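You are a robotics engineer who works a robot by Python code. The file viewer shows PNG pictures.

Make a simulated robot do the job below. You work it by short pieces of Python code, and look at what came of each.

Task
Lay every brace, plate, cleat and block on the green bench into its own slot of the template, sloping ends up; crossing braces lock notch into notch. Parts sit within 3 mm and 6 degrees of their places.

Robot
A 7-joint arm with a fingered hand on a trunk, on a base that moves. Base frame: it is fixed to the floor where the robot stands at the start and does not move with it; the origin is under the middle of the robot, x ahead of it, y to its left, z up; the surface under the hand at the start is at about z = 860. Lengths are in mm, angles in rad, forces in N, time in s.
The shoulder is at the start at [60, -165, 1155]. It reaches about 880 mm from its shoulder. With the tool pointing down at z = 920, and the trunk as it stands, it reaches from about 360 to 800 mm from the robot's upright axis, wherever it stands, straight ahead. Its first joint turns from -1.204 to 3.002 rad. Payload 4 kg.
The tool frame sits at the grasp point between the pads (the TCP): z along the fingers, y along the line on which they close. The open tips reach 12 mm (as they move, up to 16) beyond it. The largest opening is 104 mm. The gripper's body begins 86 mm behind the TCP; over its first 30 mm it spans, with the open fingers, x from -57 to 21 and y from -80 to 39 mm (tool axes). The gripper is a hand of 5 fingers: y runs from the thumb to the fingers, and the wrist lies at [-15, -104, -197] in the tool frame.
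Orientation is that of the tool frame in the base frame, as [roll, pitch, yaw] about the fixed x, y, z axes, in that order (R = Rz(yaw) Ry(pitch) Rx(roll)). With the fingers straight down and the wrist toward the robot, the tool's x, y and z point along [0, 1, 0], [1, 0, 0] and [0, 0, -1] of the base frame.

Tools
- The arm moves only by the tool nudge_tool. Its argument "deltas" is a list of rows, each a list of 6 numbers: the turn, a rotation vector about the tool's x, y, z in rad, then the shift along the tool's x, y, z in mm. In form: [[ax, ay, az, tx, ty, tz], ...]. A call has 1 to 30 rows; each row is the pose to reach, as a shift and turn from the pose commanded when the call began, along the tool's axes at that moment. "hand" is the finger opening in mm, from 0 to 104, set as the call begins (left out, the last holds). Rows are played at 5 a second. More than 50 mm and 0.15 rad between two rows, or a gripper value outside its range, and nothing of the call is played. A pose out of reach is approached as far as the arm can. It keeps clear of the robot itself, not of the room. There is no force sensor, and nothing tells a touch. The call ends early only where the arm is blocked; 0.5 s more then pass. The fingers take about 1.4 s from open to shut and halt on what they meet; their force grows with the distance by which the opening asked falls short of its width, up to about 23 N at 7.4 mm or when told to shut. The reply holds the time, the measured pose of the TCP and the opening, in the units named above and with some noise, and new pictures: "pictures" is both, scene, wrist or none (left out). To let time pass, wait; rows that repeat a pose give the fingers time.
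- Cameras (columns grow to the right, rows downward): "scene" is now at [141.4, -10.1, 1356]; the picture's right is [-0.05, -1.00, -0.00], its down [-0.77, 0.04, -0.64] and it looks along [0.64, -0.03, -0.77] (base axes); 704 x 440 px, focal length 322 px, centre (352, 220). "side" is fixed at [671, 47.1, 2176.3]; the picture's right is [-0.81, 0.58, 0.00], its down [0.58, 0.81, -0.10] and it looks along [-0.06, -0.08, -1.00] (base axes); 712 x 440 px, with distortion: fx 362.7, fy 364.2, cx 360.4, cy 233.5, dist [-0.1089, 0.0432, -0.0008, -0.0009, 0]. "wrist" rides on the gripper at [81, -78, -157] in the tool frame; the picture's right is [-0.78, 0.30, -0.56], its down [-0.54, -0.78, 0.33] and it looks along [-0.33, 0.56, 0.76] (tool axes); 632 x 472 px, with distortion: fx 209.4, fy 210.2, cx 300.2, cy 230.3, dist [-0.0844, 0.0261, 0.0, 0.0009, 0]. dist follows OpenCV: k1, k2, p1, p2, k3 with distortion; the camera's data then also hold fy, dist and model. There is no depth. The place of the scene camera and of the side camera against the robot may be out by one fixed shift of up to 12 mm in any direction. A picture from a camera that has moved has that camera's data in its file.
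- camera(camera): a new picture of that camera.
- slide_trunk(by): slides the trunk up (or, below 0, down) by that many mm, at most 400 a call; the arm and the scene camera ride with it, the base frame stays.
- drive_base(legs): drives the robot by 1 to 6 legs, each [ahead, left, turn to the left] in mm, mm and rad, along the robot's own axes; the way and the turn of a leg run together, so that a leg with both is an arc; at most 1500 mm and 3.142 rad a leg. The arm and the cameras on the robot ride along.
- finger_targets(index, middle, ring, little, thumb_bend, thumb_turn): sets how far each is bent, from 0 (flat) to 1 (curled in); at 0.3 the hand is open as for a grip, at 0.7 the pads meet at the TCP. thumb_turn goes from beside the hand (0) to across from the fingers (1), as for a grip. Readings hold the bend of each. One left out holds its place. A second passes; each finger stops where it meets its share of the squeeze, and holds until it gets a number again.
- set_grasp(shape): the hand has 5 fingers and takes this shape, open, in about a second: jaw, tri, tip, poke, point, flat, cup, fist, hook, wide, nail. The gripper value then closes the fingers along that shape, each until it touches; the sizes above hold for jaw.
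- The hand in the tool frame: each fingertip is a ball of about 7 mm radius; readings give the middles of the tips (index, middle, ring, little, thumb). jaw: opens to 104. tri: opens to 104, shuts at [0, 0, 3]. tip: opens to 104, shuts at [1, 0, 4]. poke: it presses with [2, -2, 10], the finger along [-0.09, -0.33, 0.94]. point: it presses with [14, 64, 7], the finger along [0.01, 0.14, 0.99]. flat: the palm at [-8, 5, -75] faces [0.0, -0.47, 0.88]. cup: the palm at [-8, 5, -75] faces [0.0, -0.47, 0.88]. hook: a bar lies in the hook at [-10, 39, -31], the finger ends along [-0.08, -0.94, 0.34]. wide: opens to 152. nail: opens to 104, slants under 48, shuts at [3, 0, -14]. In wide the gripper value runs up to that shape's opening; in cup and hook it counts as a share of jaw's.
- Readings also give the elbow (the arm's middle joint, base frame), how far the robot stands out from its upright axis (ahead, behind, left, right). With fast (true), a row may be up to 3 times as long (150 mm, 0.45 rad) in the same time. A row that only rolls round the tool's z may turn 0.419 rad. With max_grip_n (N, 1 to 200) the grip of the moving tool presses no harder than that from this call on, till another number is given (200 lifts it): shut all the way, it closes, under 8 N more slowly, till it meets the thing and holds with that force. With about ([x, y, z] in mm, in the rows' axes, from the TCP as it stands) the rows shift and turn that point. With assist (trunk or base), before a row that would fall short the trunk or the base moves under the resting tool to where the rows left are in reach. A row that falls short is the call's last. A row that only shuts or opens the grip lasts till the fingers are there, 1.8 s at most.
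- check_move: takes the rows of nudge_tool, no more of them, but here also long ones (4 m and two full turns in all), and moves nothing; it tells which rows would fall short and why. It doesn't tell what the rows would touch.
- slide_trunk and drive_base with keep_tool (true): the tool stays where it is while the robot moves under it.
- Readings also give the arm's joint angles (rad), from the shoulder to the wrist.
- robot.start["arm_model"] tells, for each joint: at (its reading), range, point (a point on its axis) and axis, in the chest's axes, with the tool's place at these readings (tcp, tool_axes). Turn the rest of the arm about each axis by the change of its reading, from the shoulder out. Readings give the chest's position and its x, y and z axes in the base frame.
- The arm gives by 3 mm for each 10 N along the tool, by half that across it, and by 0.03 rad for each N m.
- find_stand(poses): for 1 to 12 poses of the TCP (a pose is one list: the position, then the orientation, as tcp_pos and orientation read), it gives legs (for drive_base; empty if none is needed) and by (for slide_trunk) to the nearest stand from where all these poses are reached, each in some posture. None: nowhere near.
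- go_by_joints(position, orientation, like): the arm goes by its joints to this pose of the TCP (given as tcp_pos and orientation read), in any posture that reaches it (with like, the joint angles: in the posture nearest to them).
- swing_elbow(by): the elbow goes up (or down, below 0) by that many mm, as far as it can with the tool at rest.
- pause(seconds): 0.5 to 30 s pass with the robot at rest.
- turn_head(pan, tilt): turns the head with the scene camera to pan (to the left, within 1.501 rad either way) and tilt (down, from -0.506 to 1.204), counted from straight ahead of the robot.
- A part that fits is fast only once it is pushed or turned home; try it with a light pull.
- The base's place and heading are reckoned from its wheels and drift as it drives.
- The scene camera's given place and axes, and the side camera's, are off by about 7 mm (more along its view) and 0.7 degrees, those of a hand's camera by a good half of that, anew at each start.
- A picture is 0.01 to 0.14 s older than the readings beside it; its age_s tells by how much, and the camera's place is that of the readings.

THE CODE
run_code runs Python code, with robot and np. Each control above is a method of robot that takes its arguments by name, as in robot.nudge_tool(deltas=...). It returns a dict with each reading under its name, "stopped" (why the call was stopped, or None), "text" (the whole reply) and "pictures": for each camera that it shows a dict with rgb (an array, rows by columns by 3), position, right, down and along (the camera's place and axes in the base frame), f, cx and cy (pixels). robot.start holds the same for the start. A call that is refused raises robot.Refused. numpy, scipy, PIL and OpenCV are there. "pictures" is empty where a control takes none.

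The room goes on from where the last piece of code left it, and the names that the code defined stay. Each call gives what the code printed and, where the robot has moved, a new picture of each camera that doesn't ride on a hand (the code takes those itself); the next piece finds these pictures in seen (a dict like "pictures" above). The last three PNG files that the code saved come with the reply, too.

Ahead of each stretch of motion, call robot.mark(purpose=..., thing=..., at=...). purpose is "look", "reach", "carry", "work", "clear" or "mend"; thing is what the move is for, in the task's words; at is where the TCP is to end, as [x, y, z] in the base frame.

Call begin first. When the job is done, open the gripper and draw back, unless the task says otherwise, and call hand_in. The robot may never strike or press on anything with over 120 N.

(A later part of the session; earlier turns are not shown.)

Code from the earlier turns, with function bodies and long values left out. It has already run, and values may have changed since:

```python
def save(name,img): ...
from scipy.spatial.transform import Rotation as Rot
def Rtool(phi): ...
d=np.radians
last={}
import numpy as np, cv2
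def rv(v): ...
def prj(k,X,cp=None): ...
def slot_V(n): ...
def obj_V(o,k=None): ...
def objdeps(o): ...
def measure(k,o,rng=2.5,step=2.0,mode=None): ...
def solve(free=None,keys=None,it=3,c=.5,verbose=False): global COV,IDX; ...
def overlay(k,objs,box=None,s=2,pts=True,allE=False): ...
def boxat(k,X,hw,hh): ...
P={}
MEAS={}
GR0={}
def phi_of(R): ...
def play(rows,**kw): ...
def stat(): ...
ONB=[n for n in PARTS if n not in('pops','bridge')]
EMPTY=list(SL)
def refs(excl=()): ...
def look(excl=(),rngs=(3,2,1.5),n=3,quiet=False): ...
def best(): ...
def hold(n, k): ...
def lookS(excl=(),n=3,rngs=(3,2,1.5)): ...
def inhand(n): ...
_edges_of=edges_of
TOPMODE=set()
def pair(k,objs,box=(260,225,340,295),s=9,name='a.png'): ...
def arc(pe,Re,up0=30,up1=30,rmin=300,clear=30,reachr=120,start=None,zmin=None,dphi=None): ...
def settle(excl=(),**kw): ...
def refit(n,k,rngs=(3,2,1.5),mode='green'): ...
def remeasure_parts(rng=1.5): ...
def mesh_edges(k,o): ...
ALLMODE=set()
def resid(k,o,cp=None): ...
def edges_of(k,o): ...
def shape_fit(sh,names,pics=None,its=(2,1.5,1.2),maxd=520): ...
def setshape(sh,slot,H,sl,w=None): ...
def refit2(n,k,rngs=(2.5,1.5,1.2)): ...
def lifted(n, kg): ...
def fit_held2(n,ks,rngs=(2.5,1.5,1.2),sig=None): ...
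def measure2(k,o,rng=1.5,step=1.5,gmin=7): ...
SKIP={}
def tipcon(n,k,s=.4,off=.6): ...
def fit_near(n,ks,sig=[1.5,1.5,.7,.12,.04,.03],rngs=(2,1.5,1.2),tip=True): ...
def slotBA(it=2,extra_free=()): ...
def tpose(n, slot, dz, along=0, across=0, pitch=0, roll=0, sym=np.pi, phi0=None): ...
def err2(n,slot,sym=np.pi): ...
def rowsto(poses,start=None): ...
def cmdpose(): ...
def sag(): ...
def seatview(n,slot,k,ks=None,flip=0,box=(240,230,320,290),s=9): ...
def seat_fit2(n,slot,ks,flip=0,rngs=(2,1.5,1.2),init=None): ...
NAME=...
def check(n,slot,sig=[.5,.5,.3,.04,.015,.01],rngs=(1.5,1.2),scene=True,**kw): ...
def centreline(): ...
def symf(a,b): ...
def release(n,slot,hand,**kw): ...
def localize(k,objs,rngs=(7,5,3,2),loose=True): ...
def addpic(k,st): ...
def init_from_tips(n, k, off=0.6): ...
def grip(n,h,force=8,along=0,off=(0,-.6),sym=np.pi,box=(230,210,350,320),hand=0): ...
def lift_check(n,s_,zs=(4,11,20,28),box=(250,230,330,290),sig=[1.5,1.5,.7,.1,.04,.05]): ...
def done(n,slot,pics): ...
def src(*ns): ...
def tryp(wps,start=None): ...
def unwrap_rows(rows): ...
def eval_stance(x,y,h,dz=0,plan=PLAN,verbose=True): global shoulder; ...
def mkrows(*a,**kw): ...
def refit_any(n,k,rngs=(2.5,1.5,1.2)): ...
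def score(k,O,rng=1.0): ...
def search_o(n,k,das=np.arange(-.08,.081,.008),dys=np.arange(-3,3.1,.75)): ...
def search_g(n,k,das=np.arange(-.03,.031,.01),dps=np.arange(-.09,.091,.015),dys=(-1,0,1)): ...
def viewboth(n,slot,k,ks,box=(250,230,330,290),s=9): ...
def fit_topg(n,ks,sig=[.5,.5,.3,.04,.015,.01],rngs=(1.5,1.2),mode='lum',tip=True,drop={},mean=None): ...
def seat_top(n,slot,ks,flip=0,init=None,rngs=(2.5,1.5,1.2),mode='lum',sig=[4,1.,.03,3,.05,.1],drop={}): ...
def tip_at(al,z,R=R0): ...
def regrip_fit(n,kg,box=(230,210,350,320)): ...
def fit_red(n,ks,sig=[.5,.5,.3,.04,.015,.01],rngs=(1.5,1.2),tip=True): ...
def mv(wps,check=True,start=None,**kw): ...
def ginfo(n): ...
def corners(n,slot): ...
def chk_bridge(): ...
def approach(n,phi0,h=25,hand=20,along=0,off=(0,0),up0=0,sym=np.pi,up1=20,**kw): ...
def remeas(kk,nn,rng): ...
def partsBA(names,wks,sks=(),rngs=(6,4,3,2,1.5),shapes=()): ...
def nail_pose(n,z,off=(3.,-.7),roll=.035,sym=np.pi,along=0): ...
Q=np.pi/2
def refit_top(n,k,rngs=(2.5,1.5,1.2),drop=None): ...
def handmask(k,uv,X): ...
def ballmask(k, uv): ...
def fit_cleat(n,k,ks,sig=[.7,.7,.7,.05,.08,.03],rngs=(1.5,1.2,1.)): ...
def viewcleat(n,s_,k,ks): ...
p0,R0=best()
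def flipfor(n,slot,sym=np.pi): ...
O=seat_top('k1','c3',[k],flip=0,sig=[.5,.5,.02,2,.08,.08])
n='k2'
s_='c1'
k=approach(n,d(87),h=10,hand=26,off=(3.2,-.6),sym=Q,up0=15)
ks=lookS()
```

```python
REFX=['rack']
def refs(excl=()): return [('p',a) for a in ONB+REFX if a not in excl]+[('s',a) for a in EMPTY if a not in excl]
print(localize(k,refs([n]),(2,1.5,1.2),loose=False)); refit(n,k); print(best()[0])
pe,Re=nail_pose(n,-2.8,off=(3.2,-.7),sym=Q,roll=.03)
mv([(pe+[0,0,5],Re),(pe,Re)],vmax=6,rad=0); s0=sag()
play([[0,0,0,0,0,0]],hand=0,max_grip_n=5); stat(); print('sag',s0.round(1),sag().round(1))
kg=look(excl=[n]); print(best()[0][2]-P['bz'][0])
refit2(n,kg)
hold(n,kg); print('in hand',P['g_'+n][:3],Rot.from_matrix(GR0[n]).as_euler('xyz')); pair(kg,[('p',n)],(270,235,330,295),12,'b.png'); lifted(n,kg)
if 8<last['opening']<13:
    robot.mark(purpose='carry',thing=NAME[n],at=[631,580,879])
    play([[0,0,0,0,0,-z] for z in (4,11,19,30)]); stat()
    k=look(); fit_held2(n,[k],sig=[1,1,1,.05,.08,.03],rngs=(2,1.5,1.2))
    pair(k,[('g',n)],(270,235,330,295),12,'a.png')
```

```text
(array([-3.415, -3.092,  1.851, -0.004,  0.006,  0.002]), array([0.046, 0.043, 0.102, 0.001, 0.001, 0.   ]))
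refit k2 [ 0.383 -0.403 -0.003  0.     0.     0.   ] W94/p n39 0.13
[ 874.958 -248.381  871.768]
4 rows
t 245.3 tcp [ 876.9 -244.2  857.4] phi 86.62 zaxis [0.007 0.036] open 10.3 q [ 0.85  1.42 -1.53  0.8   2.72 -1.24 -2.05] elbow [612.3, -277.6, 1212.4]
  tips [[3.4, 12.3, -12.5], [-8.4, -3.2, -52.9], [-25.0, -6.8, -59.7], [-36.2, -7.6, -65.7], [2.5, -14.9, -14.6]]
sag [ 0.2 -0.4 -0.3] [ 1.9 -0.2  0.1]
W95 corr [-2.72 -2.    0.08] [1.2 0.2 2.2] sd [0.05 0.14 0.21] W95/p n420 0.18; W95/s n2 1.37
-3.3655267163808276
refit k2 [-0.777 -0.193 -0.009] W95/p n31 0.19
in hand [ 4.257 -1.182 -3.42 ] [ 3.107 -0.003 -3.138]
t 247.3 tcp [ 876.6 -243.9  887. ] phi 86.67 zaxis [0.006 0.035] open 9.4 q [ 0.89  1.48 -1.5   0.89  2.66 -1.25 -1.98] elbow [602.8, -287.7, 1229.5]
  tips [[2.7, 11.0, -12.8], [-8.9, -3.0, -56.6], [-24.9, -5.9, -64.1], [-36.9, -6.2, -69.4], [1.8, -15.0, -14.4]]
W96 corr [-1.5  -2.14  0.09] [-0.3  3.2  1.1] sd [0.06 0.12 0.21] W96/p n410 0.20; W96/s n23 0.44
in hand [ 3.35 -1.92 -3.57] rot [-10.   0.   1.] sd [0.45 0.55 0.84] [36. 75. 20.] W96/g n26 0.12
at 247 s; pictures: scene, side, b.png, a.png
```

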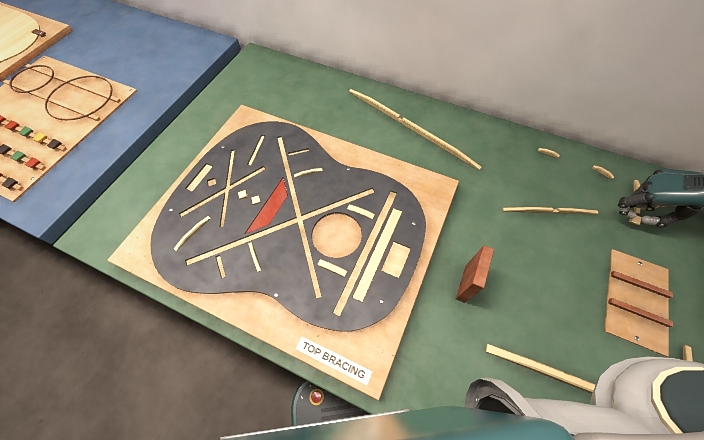

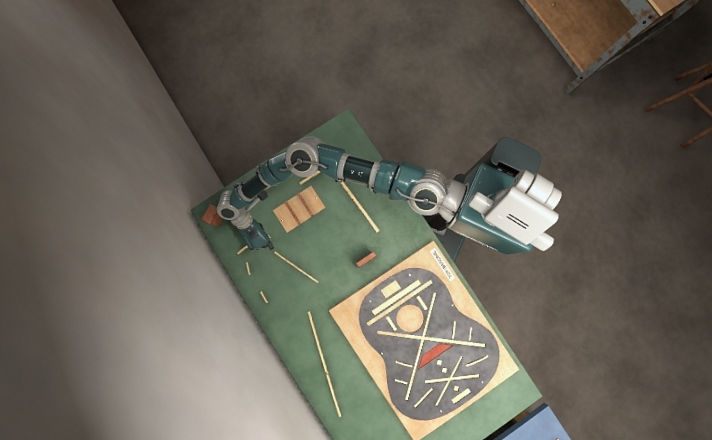

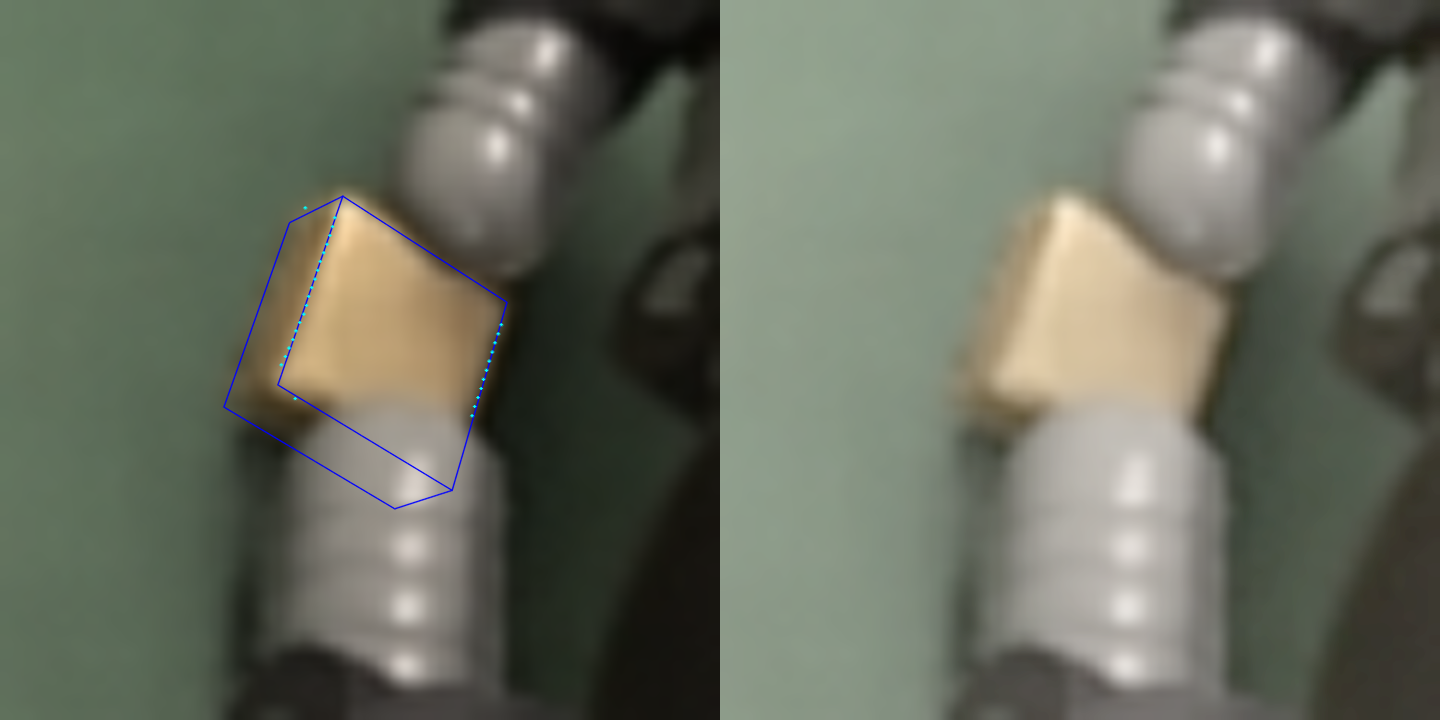

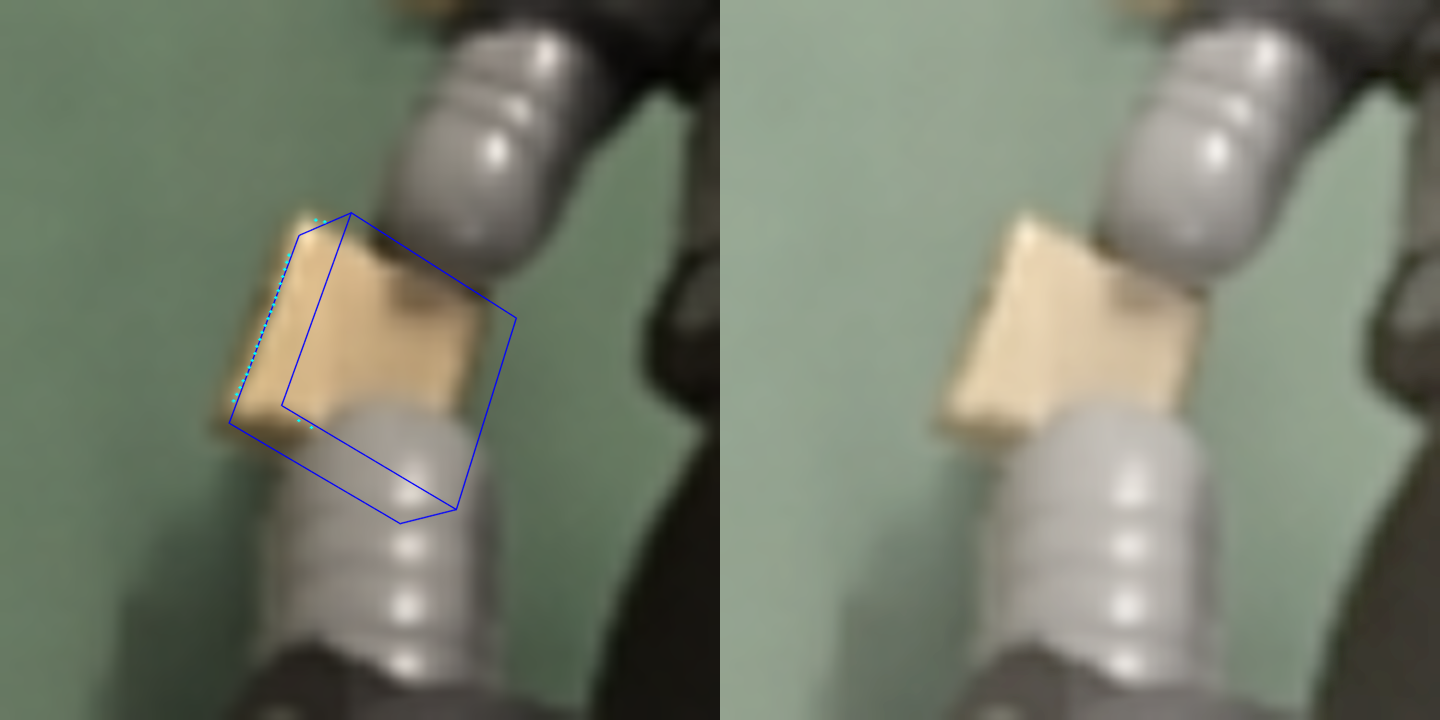

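```python
ks=lookS(n=6); G=('g',n)
P['g_'+n][:]=[3.2,-1,-.5,0,-.3,0]
fit_topg(n,[k],sig=[1.5,1,1.5,.05,.15,.03],rngs=(2.5,1.5,1.2))
fit_cleat(n,k,ks,sig=[1.,1.,1.,.05,.1,.03])
pair(k,[G],(270,235,330,295),12,'a.png'); pair(ks,[G],boxat(ks,best()[0],16,16),20,'c.png')
V=(obj_V(G,k)-best()[0])@best()[1]; print(V.round(1))
```

```text
in hand [ 3.95 -1.71 -0.26] rot [  43. -130.   -7.] sd [0.45 0.44 0.68] [29. 32. 18.] W96/g n35 0.23
in hand [ 4.22 -2.03 -0.14] rot [ 65. -81.  -3.] sd [0.26 0.26 0.36] [27. 21. 20.]
W96/g n45 0.13; S66/g n23 1.00
[[ 12.2 -10.1  -0. ]
 [ -3.7 -10.   -1.3]
 [ -3.7   6.   -0.3]
 [ 12.2   5.9   1. ]
 [ 12.8  -9.6  -7.2]
 [ -3.2  -9.5  -8.5]
 [ -3.2   6.5  -7.4]
 [ 12.8   6.4  -6.1]]
at 247 s; pictures: a.png, c.png
```

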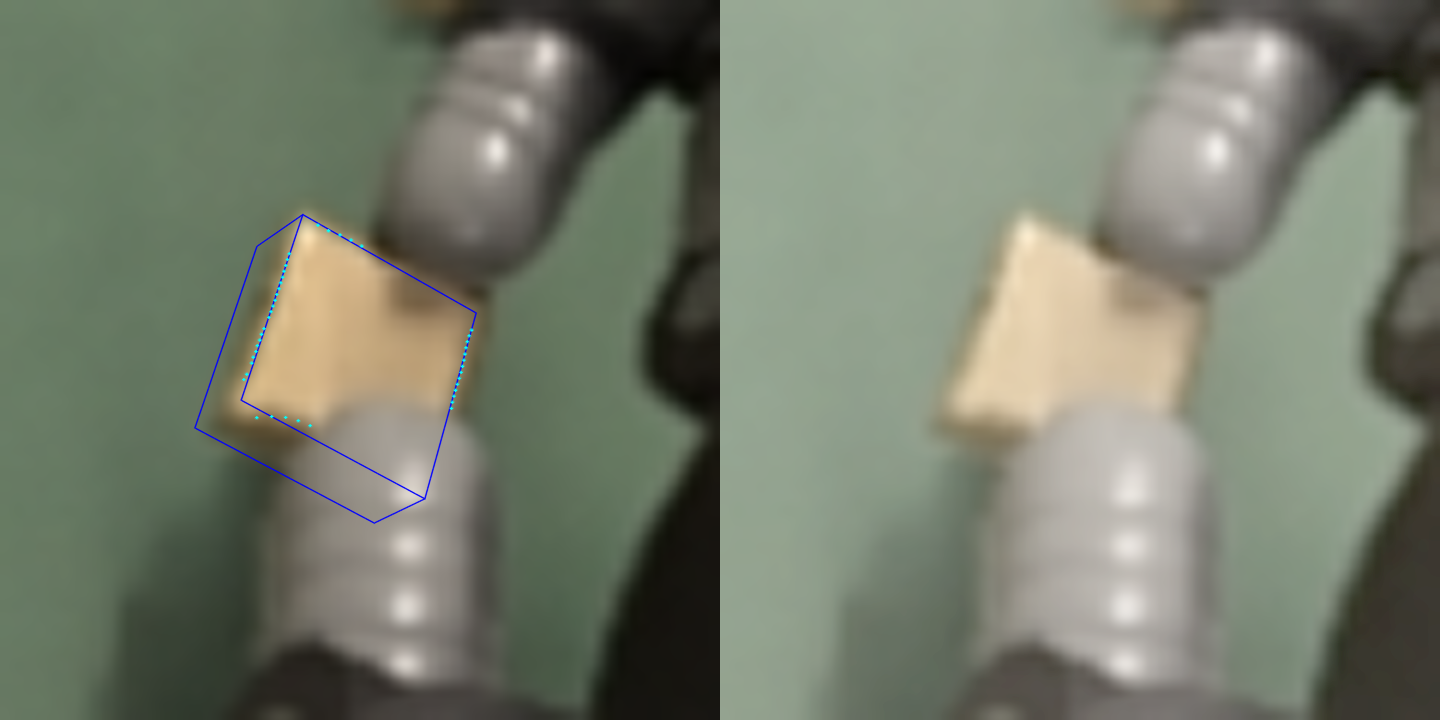

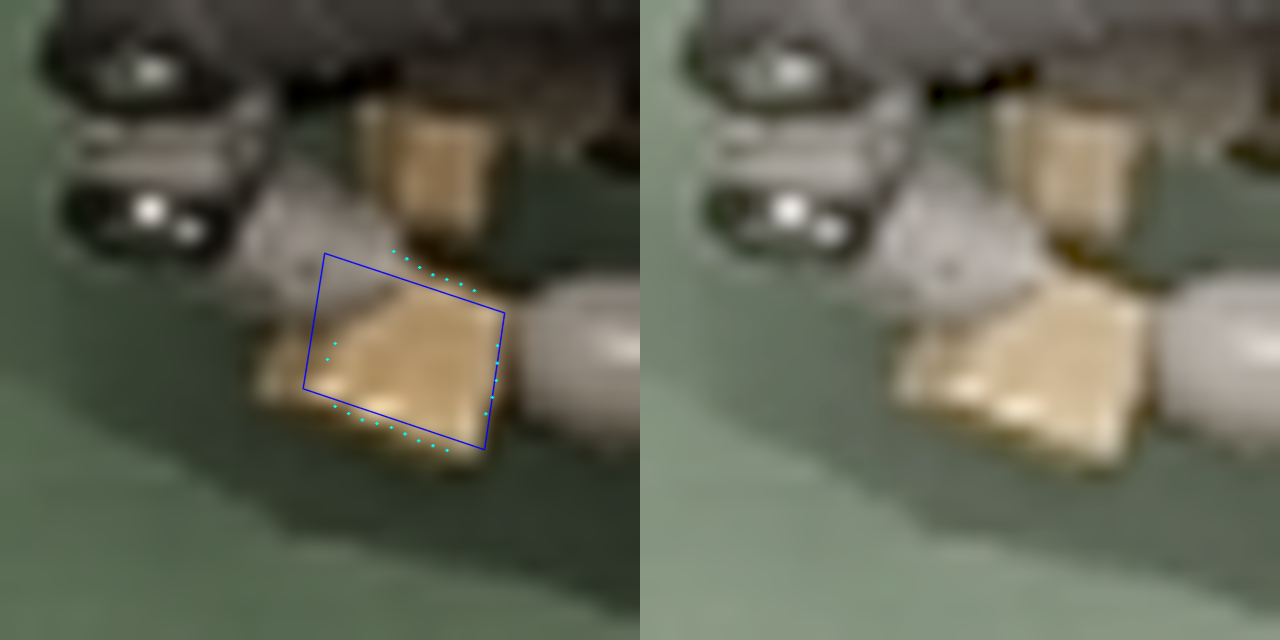

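```python
P['g_'+n][:]=[3.2,-1,-.5,0,-.28,0]
fit_topg(n,[k],sig=[1.5,1,1.,.04,.03,.03],rngs=(1.5,1.2))
TOPMODE.discard((k,G)); ALLMODE.add((k,G)); pair(k,[G],(270,235,330,295),12,'b.png')
PIT=.16; ROL=.0
pe,Re=tpose(n,s_,12.5,0,0,PIT,ROL,phi0=d(43),sym=Q); w=arc(pe,Re,up0=0,up1=15); print(np.array([q[0] for q in w]).round(0)[[0,1,2,4,6,8,-3,-2,-1]],Re[:,2])
mv(w); stat()
k=settle(excl=[s_]); ks=lookS(excl=[s_],n=2)
fit_topg(n,[k],sig=[1,1,1.,.04,.05,.03],rngs=(2,1.5,1.2)); e=err2(n,s_,sym=Q); TOPMODE.discard((k,G)); ALLMODE.add((k,G))
pair(k,[('g',n),('s',s_)],(270,235,330,295),12,'a.png')
```

```text
in hand [ 2.9  -1.65 -0.4 ] rot [  42. -251.    9.] sd [0.38 0.38 0.6 ] [27. 26. 18.] W96/g n36 0.26
[[ 889. -178.  894.]
 [ 897. -101.  902.]
 [ 898.  -22.  909.]
 [ 880.  133.  919.]
 [ 836.  278.  922.]
 [ 770.  408.  919.]
 [ 687.  516.  911.]
 [ 635.  579.  907.]
 [ 635.  579.  892.]] [-0.033  0.094 -0.995]
30 rows
t 254.3 tcp [636.  580.4 891.3] phi 43.69 zaxis [-0.031  0.088] open 9.1 q [ 1.15 -0.04 -1.57  1.29  0.53 -1.14  1.31] elbow [651.5, 169.2, 1125.9]
  tips [[2.7, 11.0, -12.8], [-8.9, -3.0, -56.6], [-24.8, -4.4, -63.8], [-36.9, -6.2, -69.4], [2.3, -14.6, -14.9]]
W97 corr [-0.64 -2.1  -1.57] [-1.  -0.3  1.4] sd [0.08 0.05 0.13] W97/s n396 0.16
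in hand [ 2.53 -1.76 -0.52] rot [  41. -256.  -28.] sd [0.39 0.38 0.58] [26. 32. 17.] W97/g n34 0.18
ERR along -0.93 across -0.61 (ends +-0.95/--0.28) h 12.52 (ends 11.11/13.93) yaw -40.2 pitch 170 roll 4
at 255 s; pictures: scene, side, b.png, a.png
```

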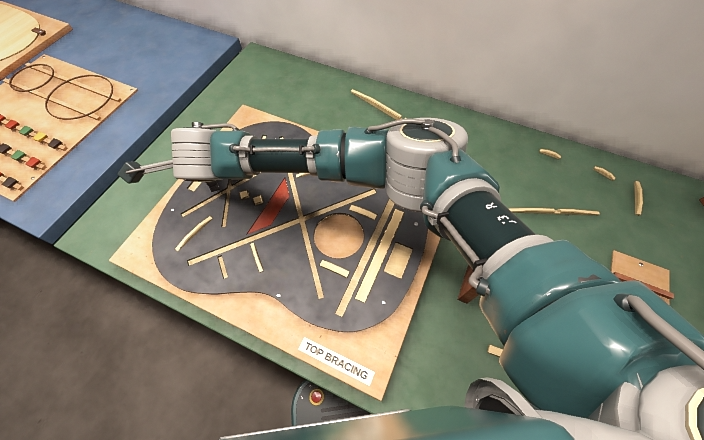

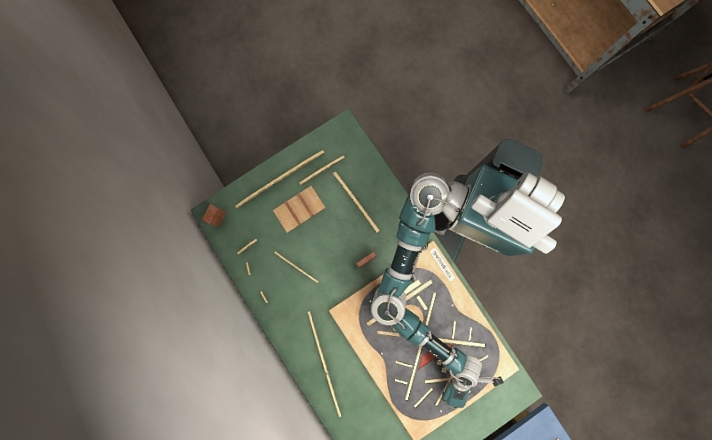

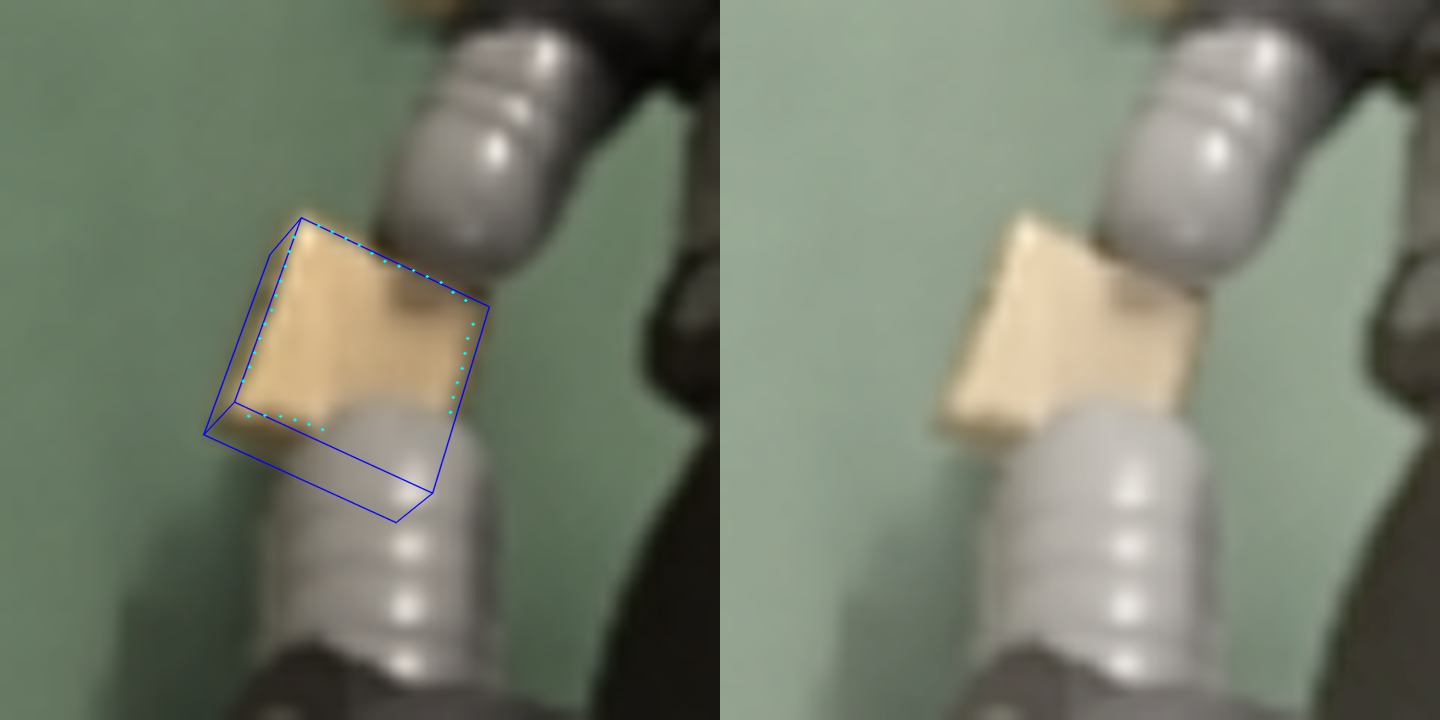

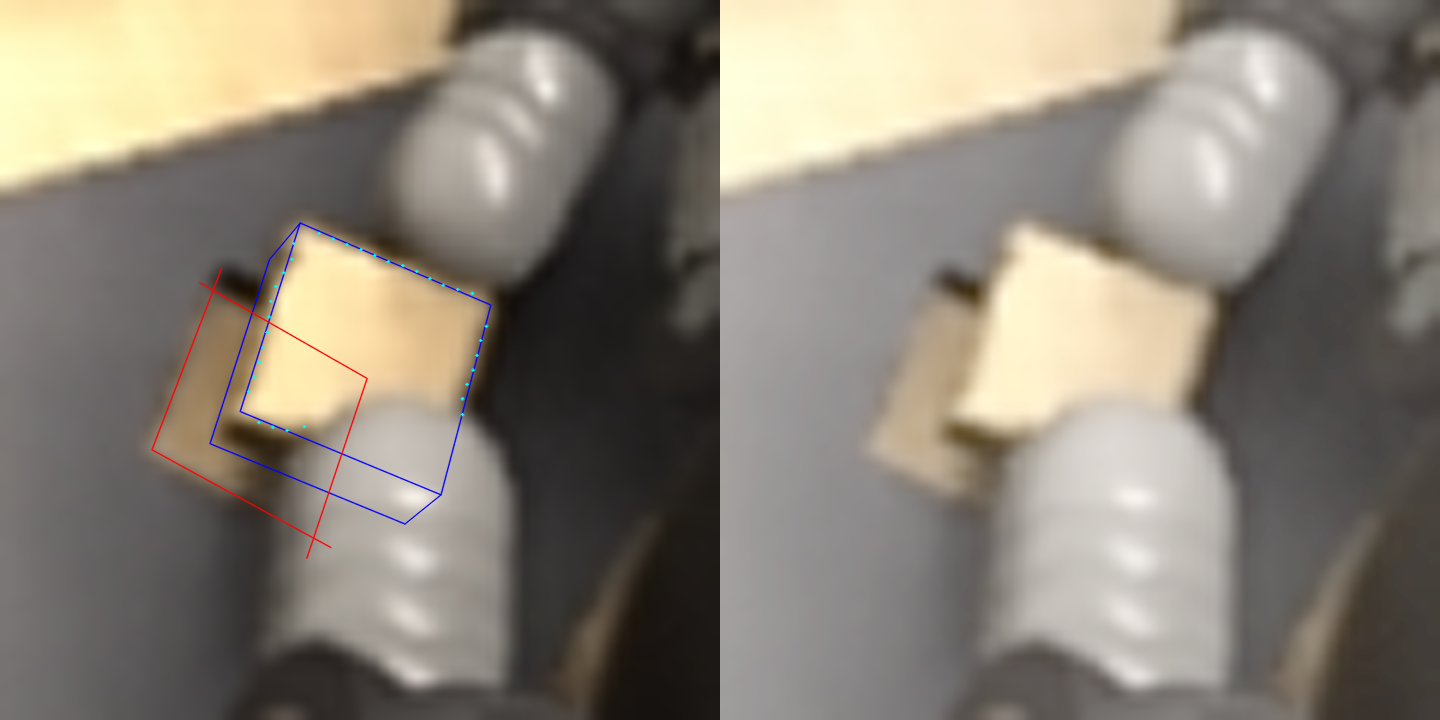

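```python
P['g_'+n][4]-=.035; P['g_'+n][5]+=.015
fit_topg(n,[k],sig=[1,1,.7,.03,.01,.02],rngs=(1.2,1.2)); e=err2(n,s_,sym=Q)
PIT=.17
mv([tpose(n,s_,6.4,-.3,0,PIT,0.0,sym=Q)],vmax=3,wmax=.03); stat()
k=settle(excl=[s_])
fit_topg(n,[k],sig=[.5,.5,.3,.03,.02,.02],rngs=(1.5,1.2)); e=err2(n,s_,sym=Q); TOPMODE.discard((k,G)); ALLMODE.add((k,G))
pair(k,[('g',n),('s',s_)],(270,235,330,295),12,'a.png')
```

```text
in hand [ 2.29 -1.73 -0.53] rot [  41. -291.  -25.] sd [0.28 0.32 0.49] [22. 10. 14.] W97/g n34 0.16
ERR along -1.17 across -0.57 (ends +-0.88/--0.27) h 12.52 (ends 10.83/14.20) yaw -36.8 pitch 203 roll 4
3 rows
t 255.9 tcp [635.2 583.4 885.5] phi 41.30 zaxis [-0.045  0.124] open 9.2 q [ 1.13 -0.04 -1.57  1.29  0.5  -1.13  1.37] elbow [646.7, 167.2, 1114.5]
  tips [[2.7, 11.0, -12.8], [-8.9, -3.0, -56.6], [-24.8, -4.4, -63.8], [-36.9, -6.2, -69.4], [2.3, -14.6, -14.9]]
W98 corr [-1.85 -2.91 -0.08] [-2.5 -1.3  0.8] sd [0.08 0.04 0.13] W98/s n385 0.17
in hand [ 2.15 -1.54 -0.65] rot [  39. -281.  -19.] sd [0.21 0.22 0.26] [21. 18. 15.] W98/g n36 0.23
ERR along 0.14 across 0.29 (ends +0.37/-0.22) h 5.96 (ends 4.66/7.27) yaw 9.0 pitch 157 roll -8
at 256 s; pictures: scene, side, a.png
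```

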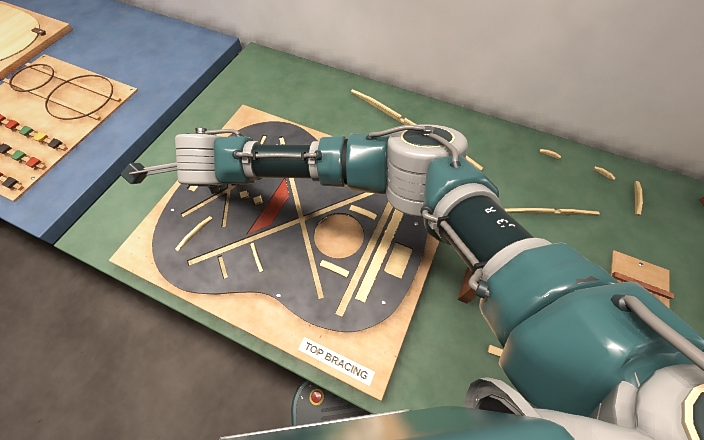

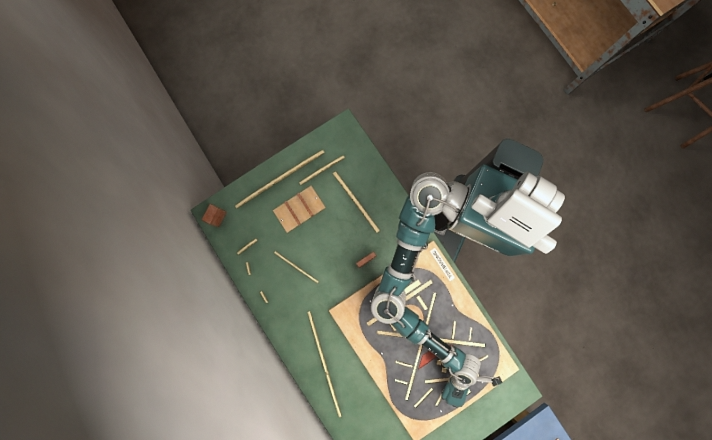

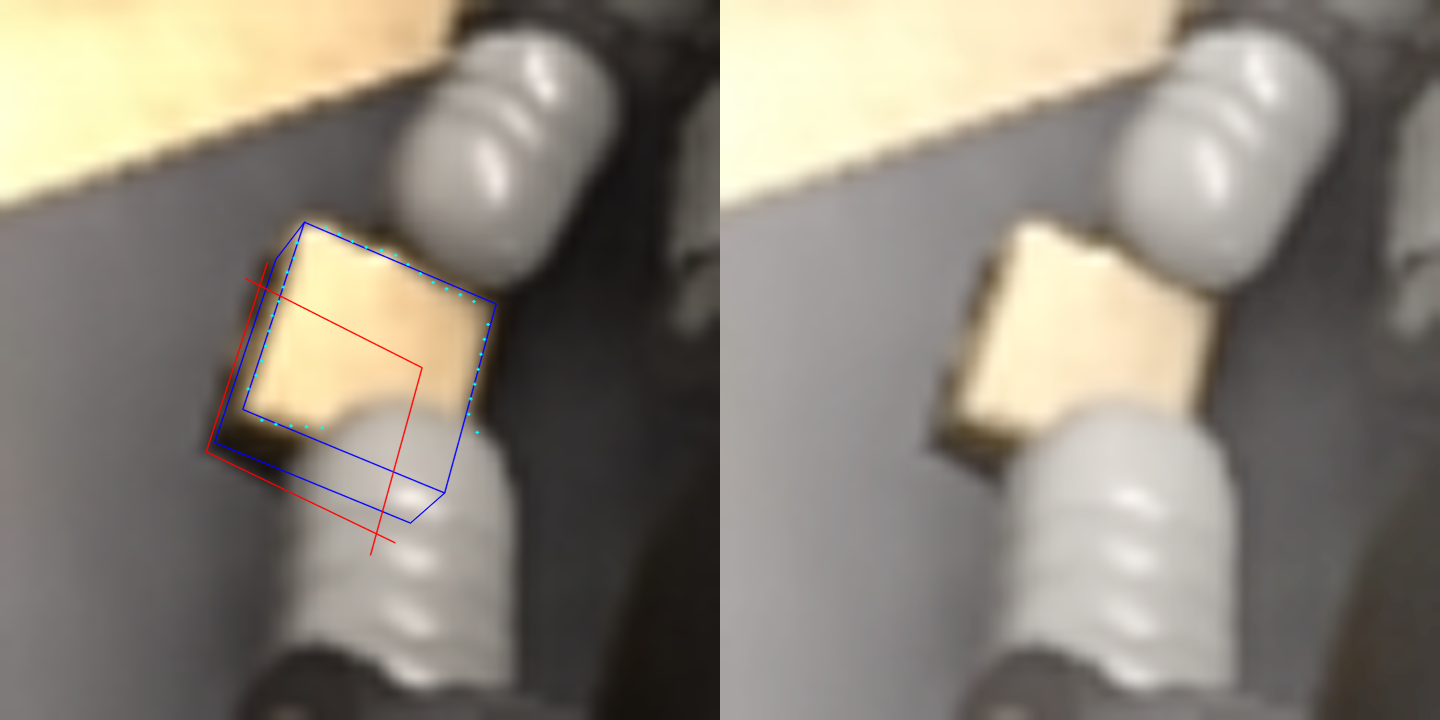

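```python
play(rowsto([tpose(n,s_,h_,a_,0,p_,0.0,sym=Q) for h_,a_,p_ in((4.9,-.3,.155),(3.9,.1,.14),(2.8,.1,.10),(1.8,.1,.06))])); stat(); print(sag().round(1))
k=settle(excl=[s_])
fit_topg(n,[k],sig=[.7,.7,.7,.05,.08,.03],rngs=(2,1.5,1.2)); e=err2(n,s_,sym=Q); TOPMODE.discard((k,G)); ALLMODE.add((k,G))
pair(k,[('g',n),('s',s_)],(270,235,330,295),12,'a.png')
```

```text
t 257.4 tcp [635.  580.3 881.1] phi 41.68 zaxis [-0.121  0.185] open 9.3 q [ 1.09  0.01 -1.53  1.31  0.51 -1.05  1.37] elbow [652.2, 151.3, 1103.1]
  tips [[2.7, 11.0, -12.8], [-8.9, -3.0, -56.6], [-24.8, -4.4, -63.8], [-36.9, -6.2, -69.4], [2.3, -14.6, -14.9]]
[ 0.6 -1.4 -0.1]
W99 corr [-1.5  -2.52  0.02] [-1.7 -1.   1. ] sd [0.07 0.05 0.12] W99/p n11 0.53; W99/s n350 0.18
in hand [ 2.57 -1.55 -0.63] rot [  34. -235.  -15.] sd [0.36 0.33 0.48] [27. 35. 18.] W99/g n35 0.21
ERR along 0.35 across -0.85 (ends +-0.82/--0.88) h 2.50 (ends 2.38/2.62) yaw 3.3 pitch 15 roll -2
at 258 s; pictures: scene, side, a.png
```

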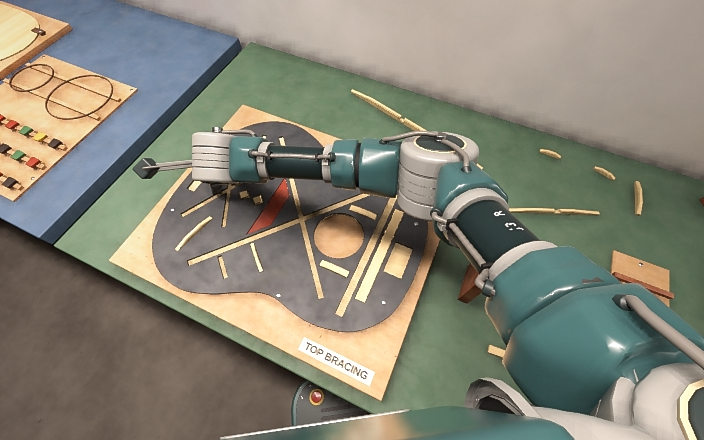

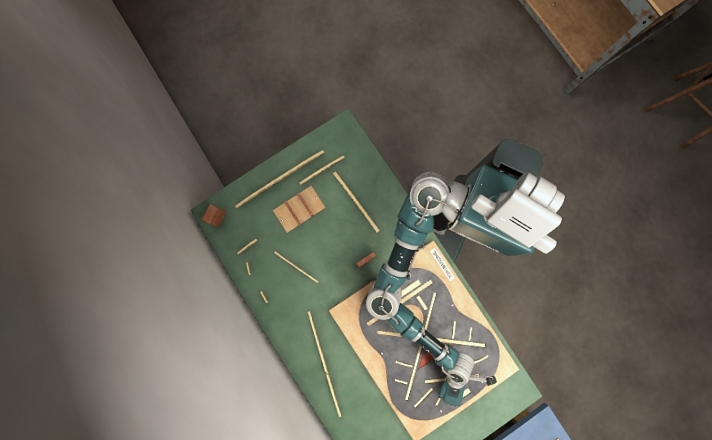

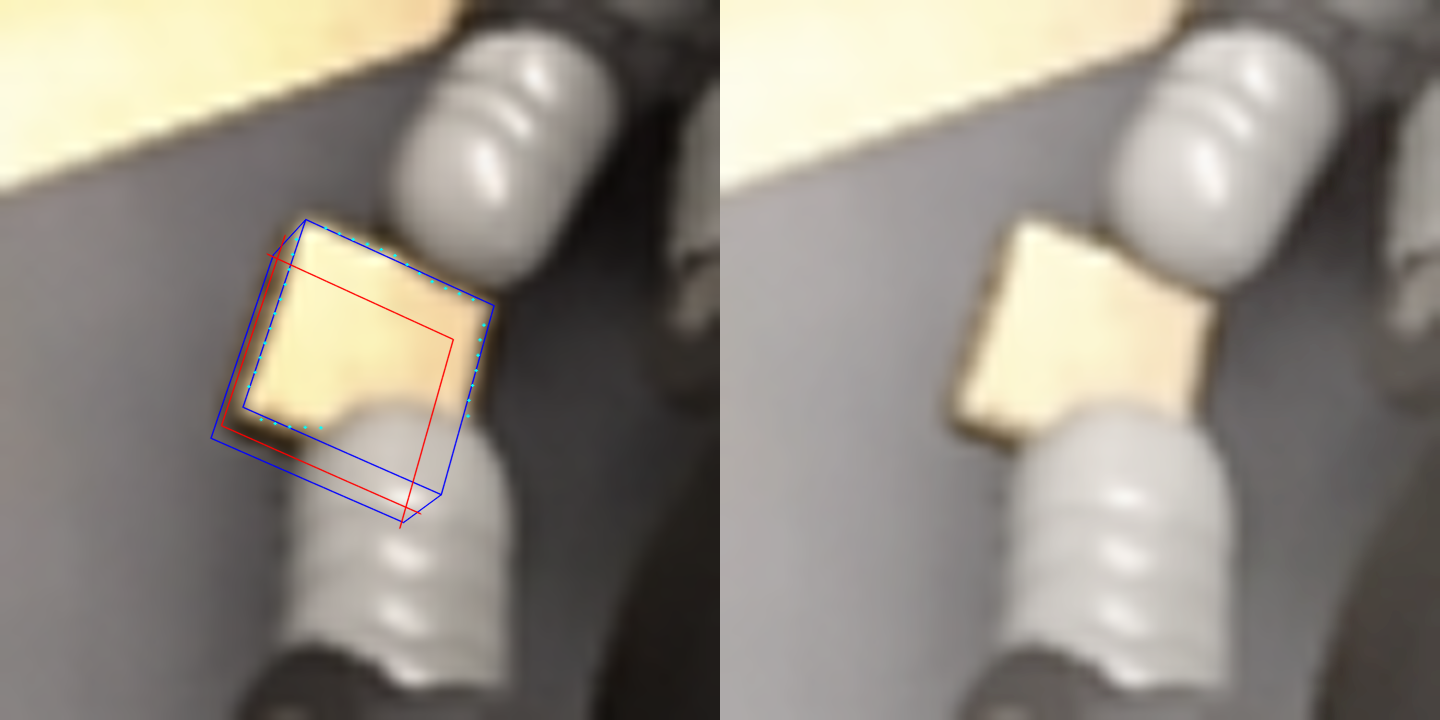

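```python
robot.mark(purpose='clear',thing=NAME[n],at=list(best()[0]+[0,0,50]))
p0,R0=best(); R1=Rtool(phi_of(R0)); Rm=R0@rv(Rot.from_matrix(R0.T@R1).as_rotvec()*.45)
play(rowsto([(p0,R0),(p0+[0,0,4],R0),(p0+[0,0,15],R0),(p0+[4,-6,35],Rm),(p0+[10,-16,50],R1)]),hand=26)
k=look(excl=[s_]); ks=lookS(excl=[s_],n=2)
O=seat_top(n,s_,[k],flip=0,sig=[.5,.5,.02,2,.08,.08]); O2=seat_top('k3','c2',[k],flip=0,sig=[.5,.5,.02,2,.08,.08]); O3=seat_top('k1','c3',[k],flip=0,sig=[.5,.5,.02,2,.08,.08])
save('a.png',overlay(k,[O,O2,O3],None,2)); pair(k,[O],boxat(k,[*P['s_'+s_][:2],886],25,25),12,'c.png')
```

```text
W100 corr [-2.64 -1.49 -1.42] [0.6 3.1 1.5] sd [0.08 0.06 0.11] W100/s n627 0.15
SEAT k2 along 0.09 across 0.10 dz 0.53 (ends 0.53 0.53) yaw 7 roll 2 sd dz 0.84 end 0.25 W100/p n38 0.13
SEAT k3 along -0.27 across -0.01 dz -0.26 (ends -0.23 -0.29) yaw -3 roll -120 sd dz 0.75 end 0.31 W100/p n39 0.31
SEAT k1 along -0.11 across 0.15 dz 0.66 (ends 0.66 0.65) yaw -1 roll -56 sd dz 0.65 end 0.31 W100/p n41 0.27
at 260 s; pictures: scene, side, a.png, c.png
```

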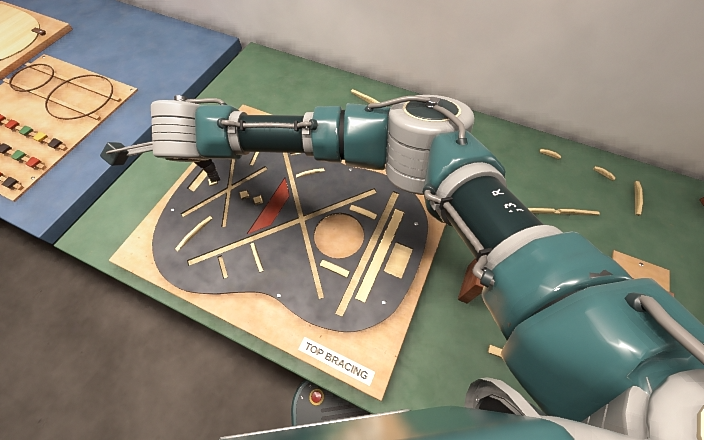

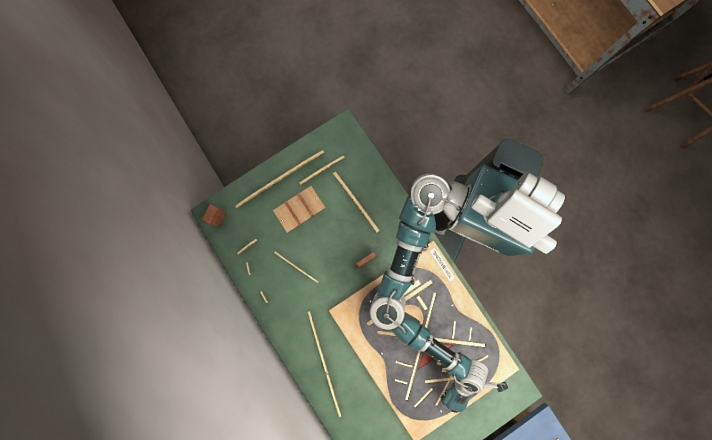

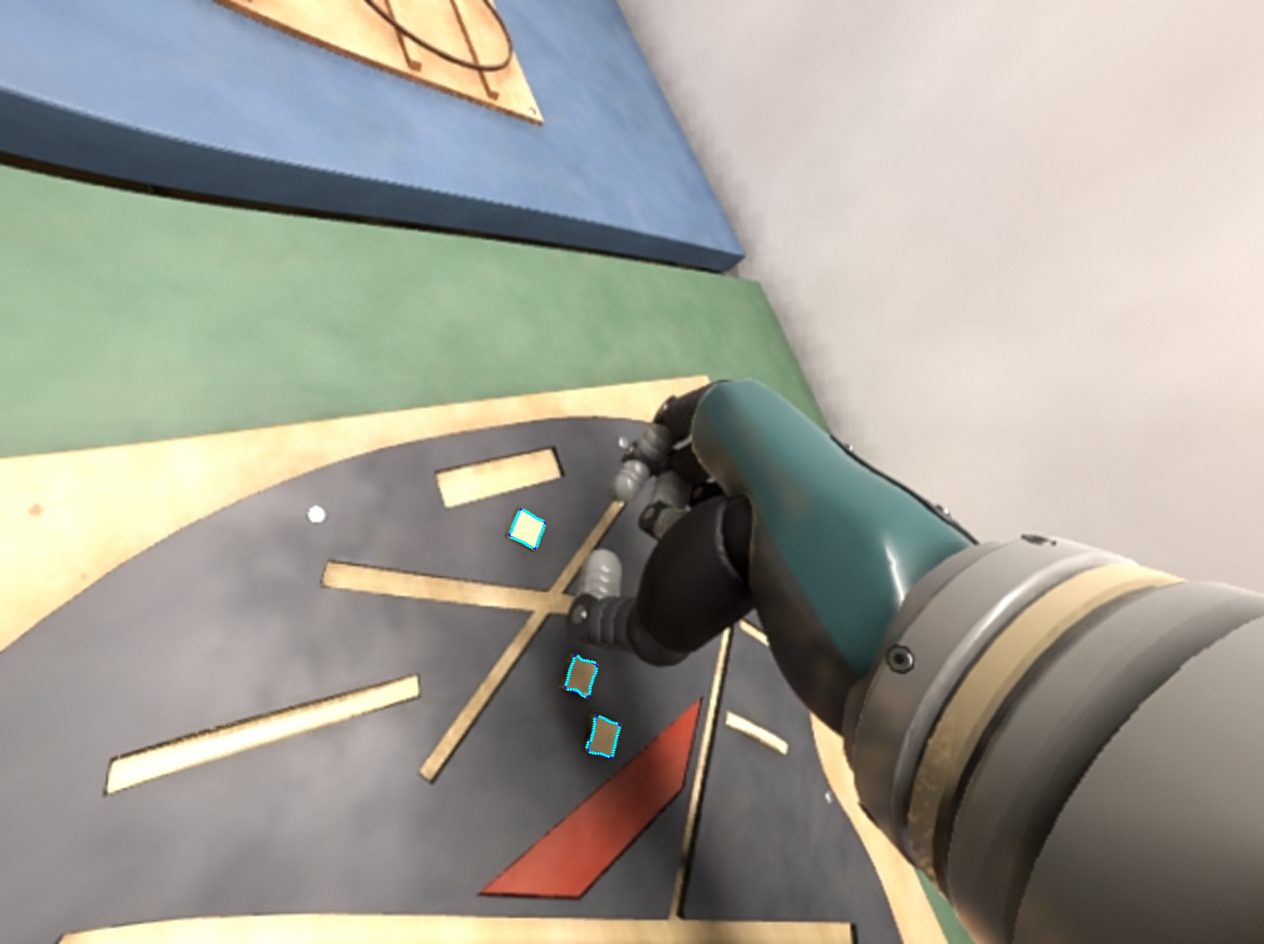

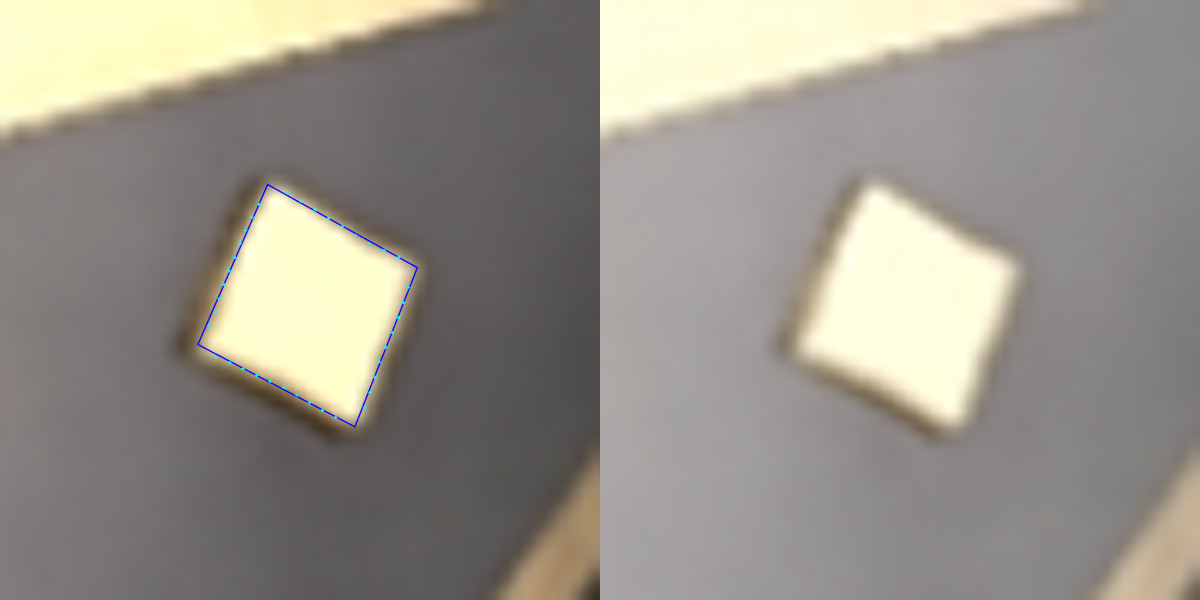

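```python
done(n,s_,[k])
import dis
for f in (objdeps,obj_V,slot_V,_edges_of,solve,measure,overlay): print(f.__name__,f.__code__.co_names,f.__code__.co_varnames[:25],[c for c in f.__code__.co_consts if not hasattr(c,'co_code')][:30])
m=MEAS[('W97',('s','x1'))]; print(m[:3]); print(P['b_wrist'],P['b_scene'])
V=obj_V(('s','x1'),'W97'); c=prj('W97',V.mean(0)); print(np.sign(((m[:,3:5]-c)*m[:,5:7]).sum(1)).mean())
print(ONB,EMPTY)
```

```text
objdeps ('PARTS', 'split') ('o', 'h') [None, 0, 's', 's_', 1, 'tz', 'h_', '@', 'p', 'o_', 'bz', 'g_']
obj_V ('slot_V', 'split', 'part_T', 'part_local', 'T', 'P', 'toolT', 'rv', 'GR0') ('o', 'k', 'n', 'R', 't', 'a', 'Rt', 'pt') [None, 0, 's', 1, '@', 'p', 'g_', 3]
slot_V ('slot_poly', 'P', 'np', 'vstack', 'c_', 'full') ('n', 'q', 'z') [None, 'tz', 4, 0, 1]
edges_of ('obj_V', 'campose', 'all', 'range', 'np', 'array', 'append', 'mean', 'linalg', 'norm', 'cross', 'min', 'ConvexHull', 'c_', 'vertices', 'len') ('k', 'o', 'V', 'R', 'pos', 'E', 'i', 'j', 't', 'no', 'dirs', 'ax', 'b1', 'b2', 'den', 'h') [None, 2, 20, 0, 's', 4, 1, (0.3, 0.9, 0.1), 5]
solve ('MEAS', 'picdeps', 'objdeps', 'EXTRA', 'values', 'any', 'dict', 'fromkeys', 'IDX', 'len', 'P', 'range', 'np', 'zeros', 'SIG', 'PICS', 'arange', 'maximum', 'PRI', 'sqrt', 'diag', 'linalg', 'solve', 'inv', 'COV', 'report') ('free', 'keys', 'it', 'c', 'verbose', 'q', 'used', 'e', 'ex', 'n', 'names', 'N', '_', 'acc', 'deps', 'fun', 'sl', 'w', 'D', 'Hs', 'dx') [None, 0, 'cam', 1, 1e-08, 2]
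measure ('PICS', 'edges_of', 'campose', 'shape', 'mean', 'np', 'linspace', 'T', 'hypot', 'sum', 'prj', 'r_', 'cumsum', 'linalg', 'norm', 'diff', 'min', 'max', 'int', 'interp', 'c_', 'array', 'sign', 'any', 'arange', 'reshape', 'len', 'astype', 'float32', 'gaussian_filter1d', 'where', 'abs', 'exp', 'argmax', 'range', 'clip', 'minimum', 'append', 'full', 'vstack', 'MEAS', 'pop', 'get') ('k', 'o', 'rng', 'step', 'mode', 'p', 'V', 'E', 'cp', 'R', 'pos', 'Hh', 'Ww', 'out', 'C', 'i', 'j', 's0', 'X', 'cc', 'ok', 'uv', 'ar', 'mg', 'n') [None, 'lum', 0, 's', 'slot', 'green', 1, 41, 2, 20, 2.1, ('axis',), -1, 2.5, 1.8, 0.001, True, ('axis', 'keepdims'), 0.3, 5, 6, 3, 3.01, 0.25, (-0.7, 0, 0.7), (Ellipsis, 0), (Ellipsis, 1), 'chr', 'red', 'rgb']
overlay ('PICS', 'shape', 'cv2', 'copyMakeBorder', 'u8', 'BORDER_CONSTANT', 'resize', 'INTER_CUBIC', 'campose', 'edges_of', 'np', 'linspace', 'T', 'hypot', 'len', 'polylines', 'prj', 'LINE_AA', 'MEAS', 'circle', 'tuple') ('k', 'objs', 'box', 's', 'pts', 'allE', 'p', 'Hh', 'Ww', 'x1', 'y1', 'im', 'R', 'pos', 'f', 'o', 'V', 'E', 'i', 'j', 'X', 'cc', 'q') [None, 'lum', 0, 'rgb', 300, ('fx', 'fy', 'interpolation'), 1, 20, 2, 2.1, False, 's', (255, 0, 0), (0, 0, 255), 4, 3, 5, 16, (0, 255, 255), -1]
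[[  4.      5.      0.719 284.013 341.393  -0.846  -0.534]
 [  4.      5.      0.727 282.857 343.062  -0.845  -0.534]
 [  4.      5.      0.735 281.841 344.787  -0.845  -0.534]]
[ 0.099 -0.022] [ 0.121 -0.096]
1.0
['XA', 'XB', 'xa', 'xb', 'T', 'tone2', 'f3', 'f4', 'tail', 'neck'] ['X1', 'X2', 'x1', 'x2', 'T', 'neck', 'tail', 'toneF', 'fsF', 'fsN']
at 260 s; pictures: none, as the robot has not moved
```

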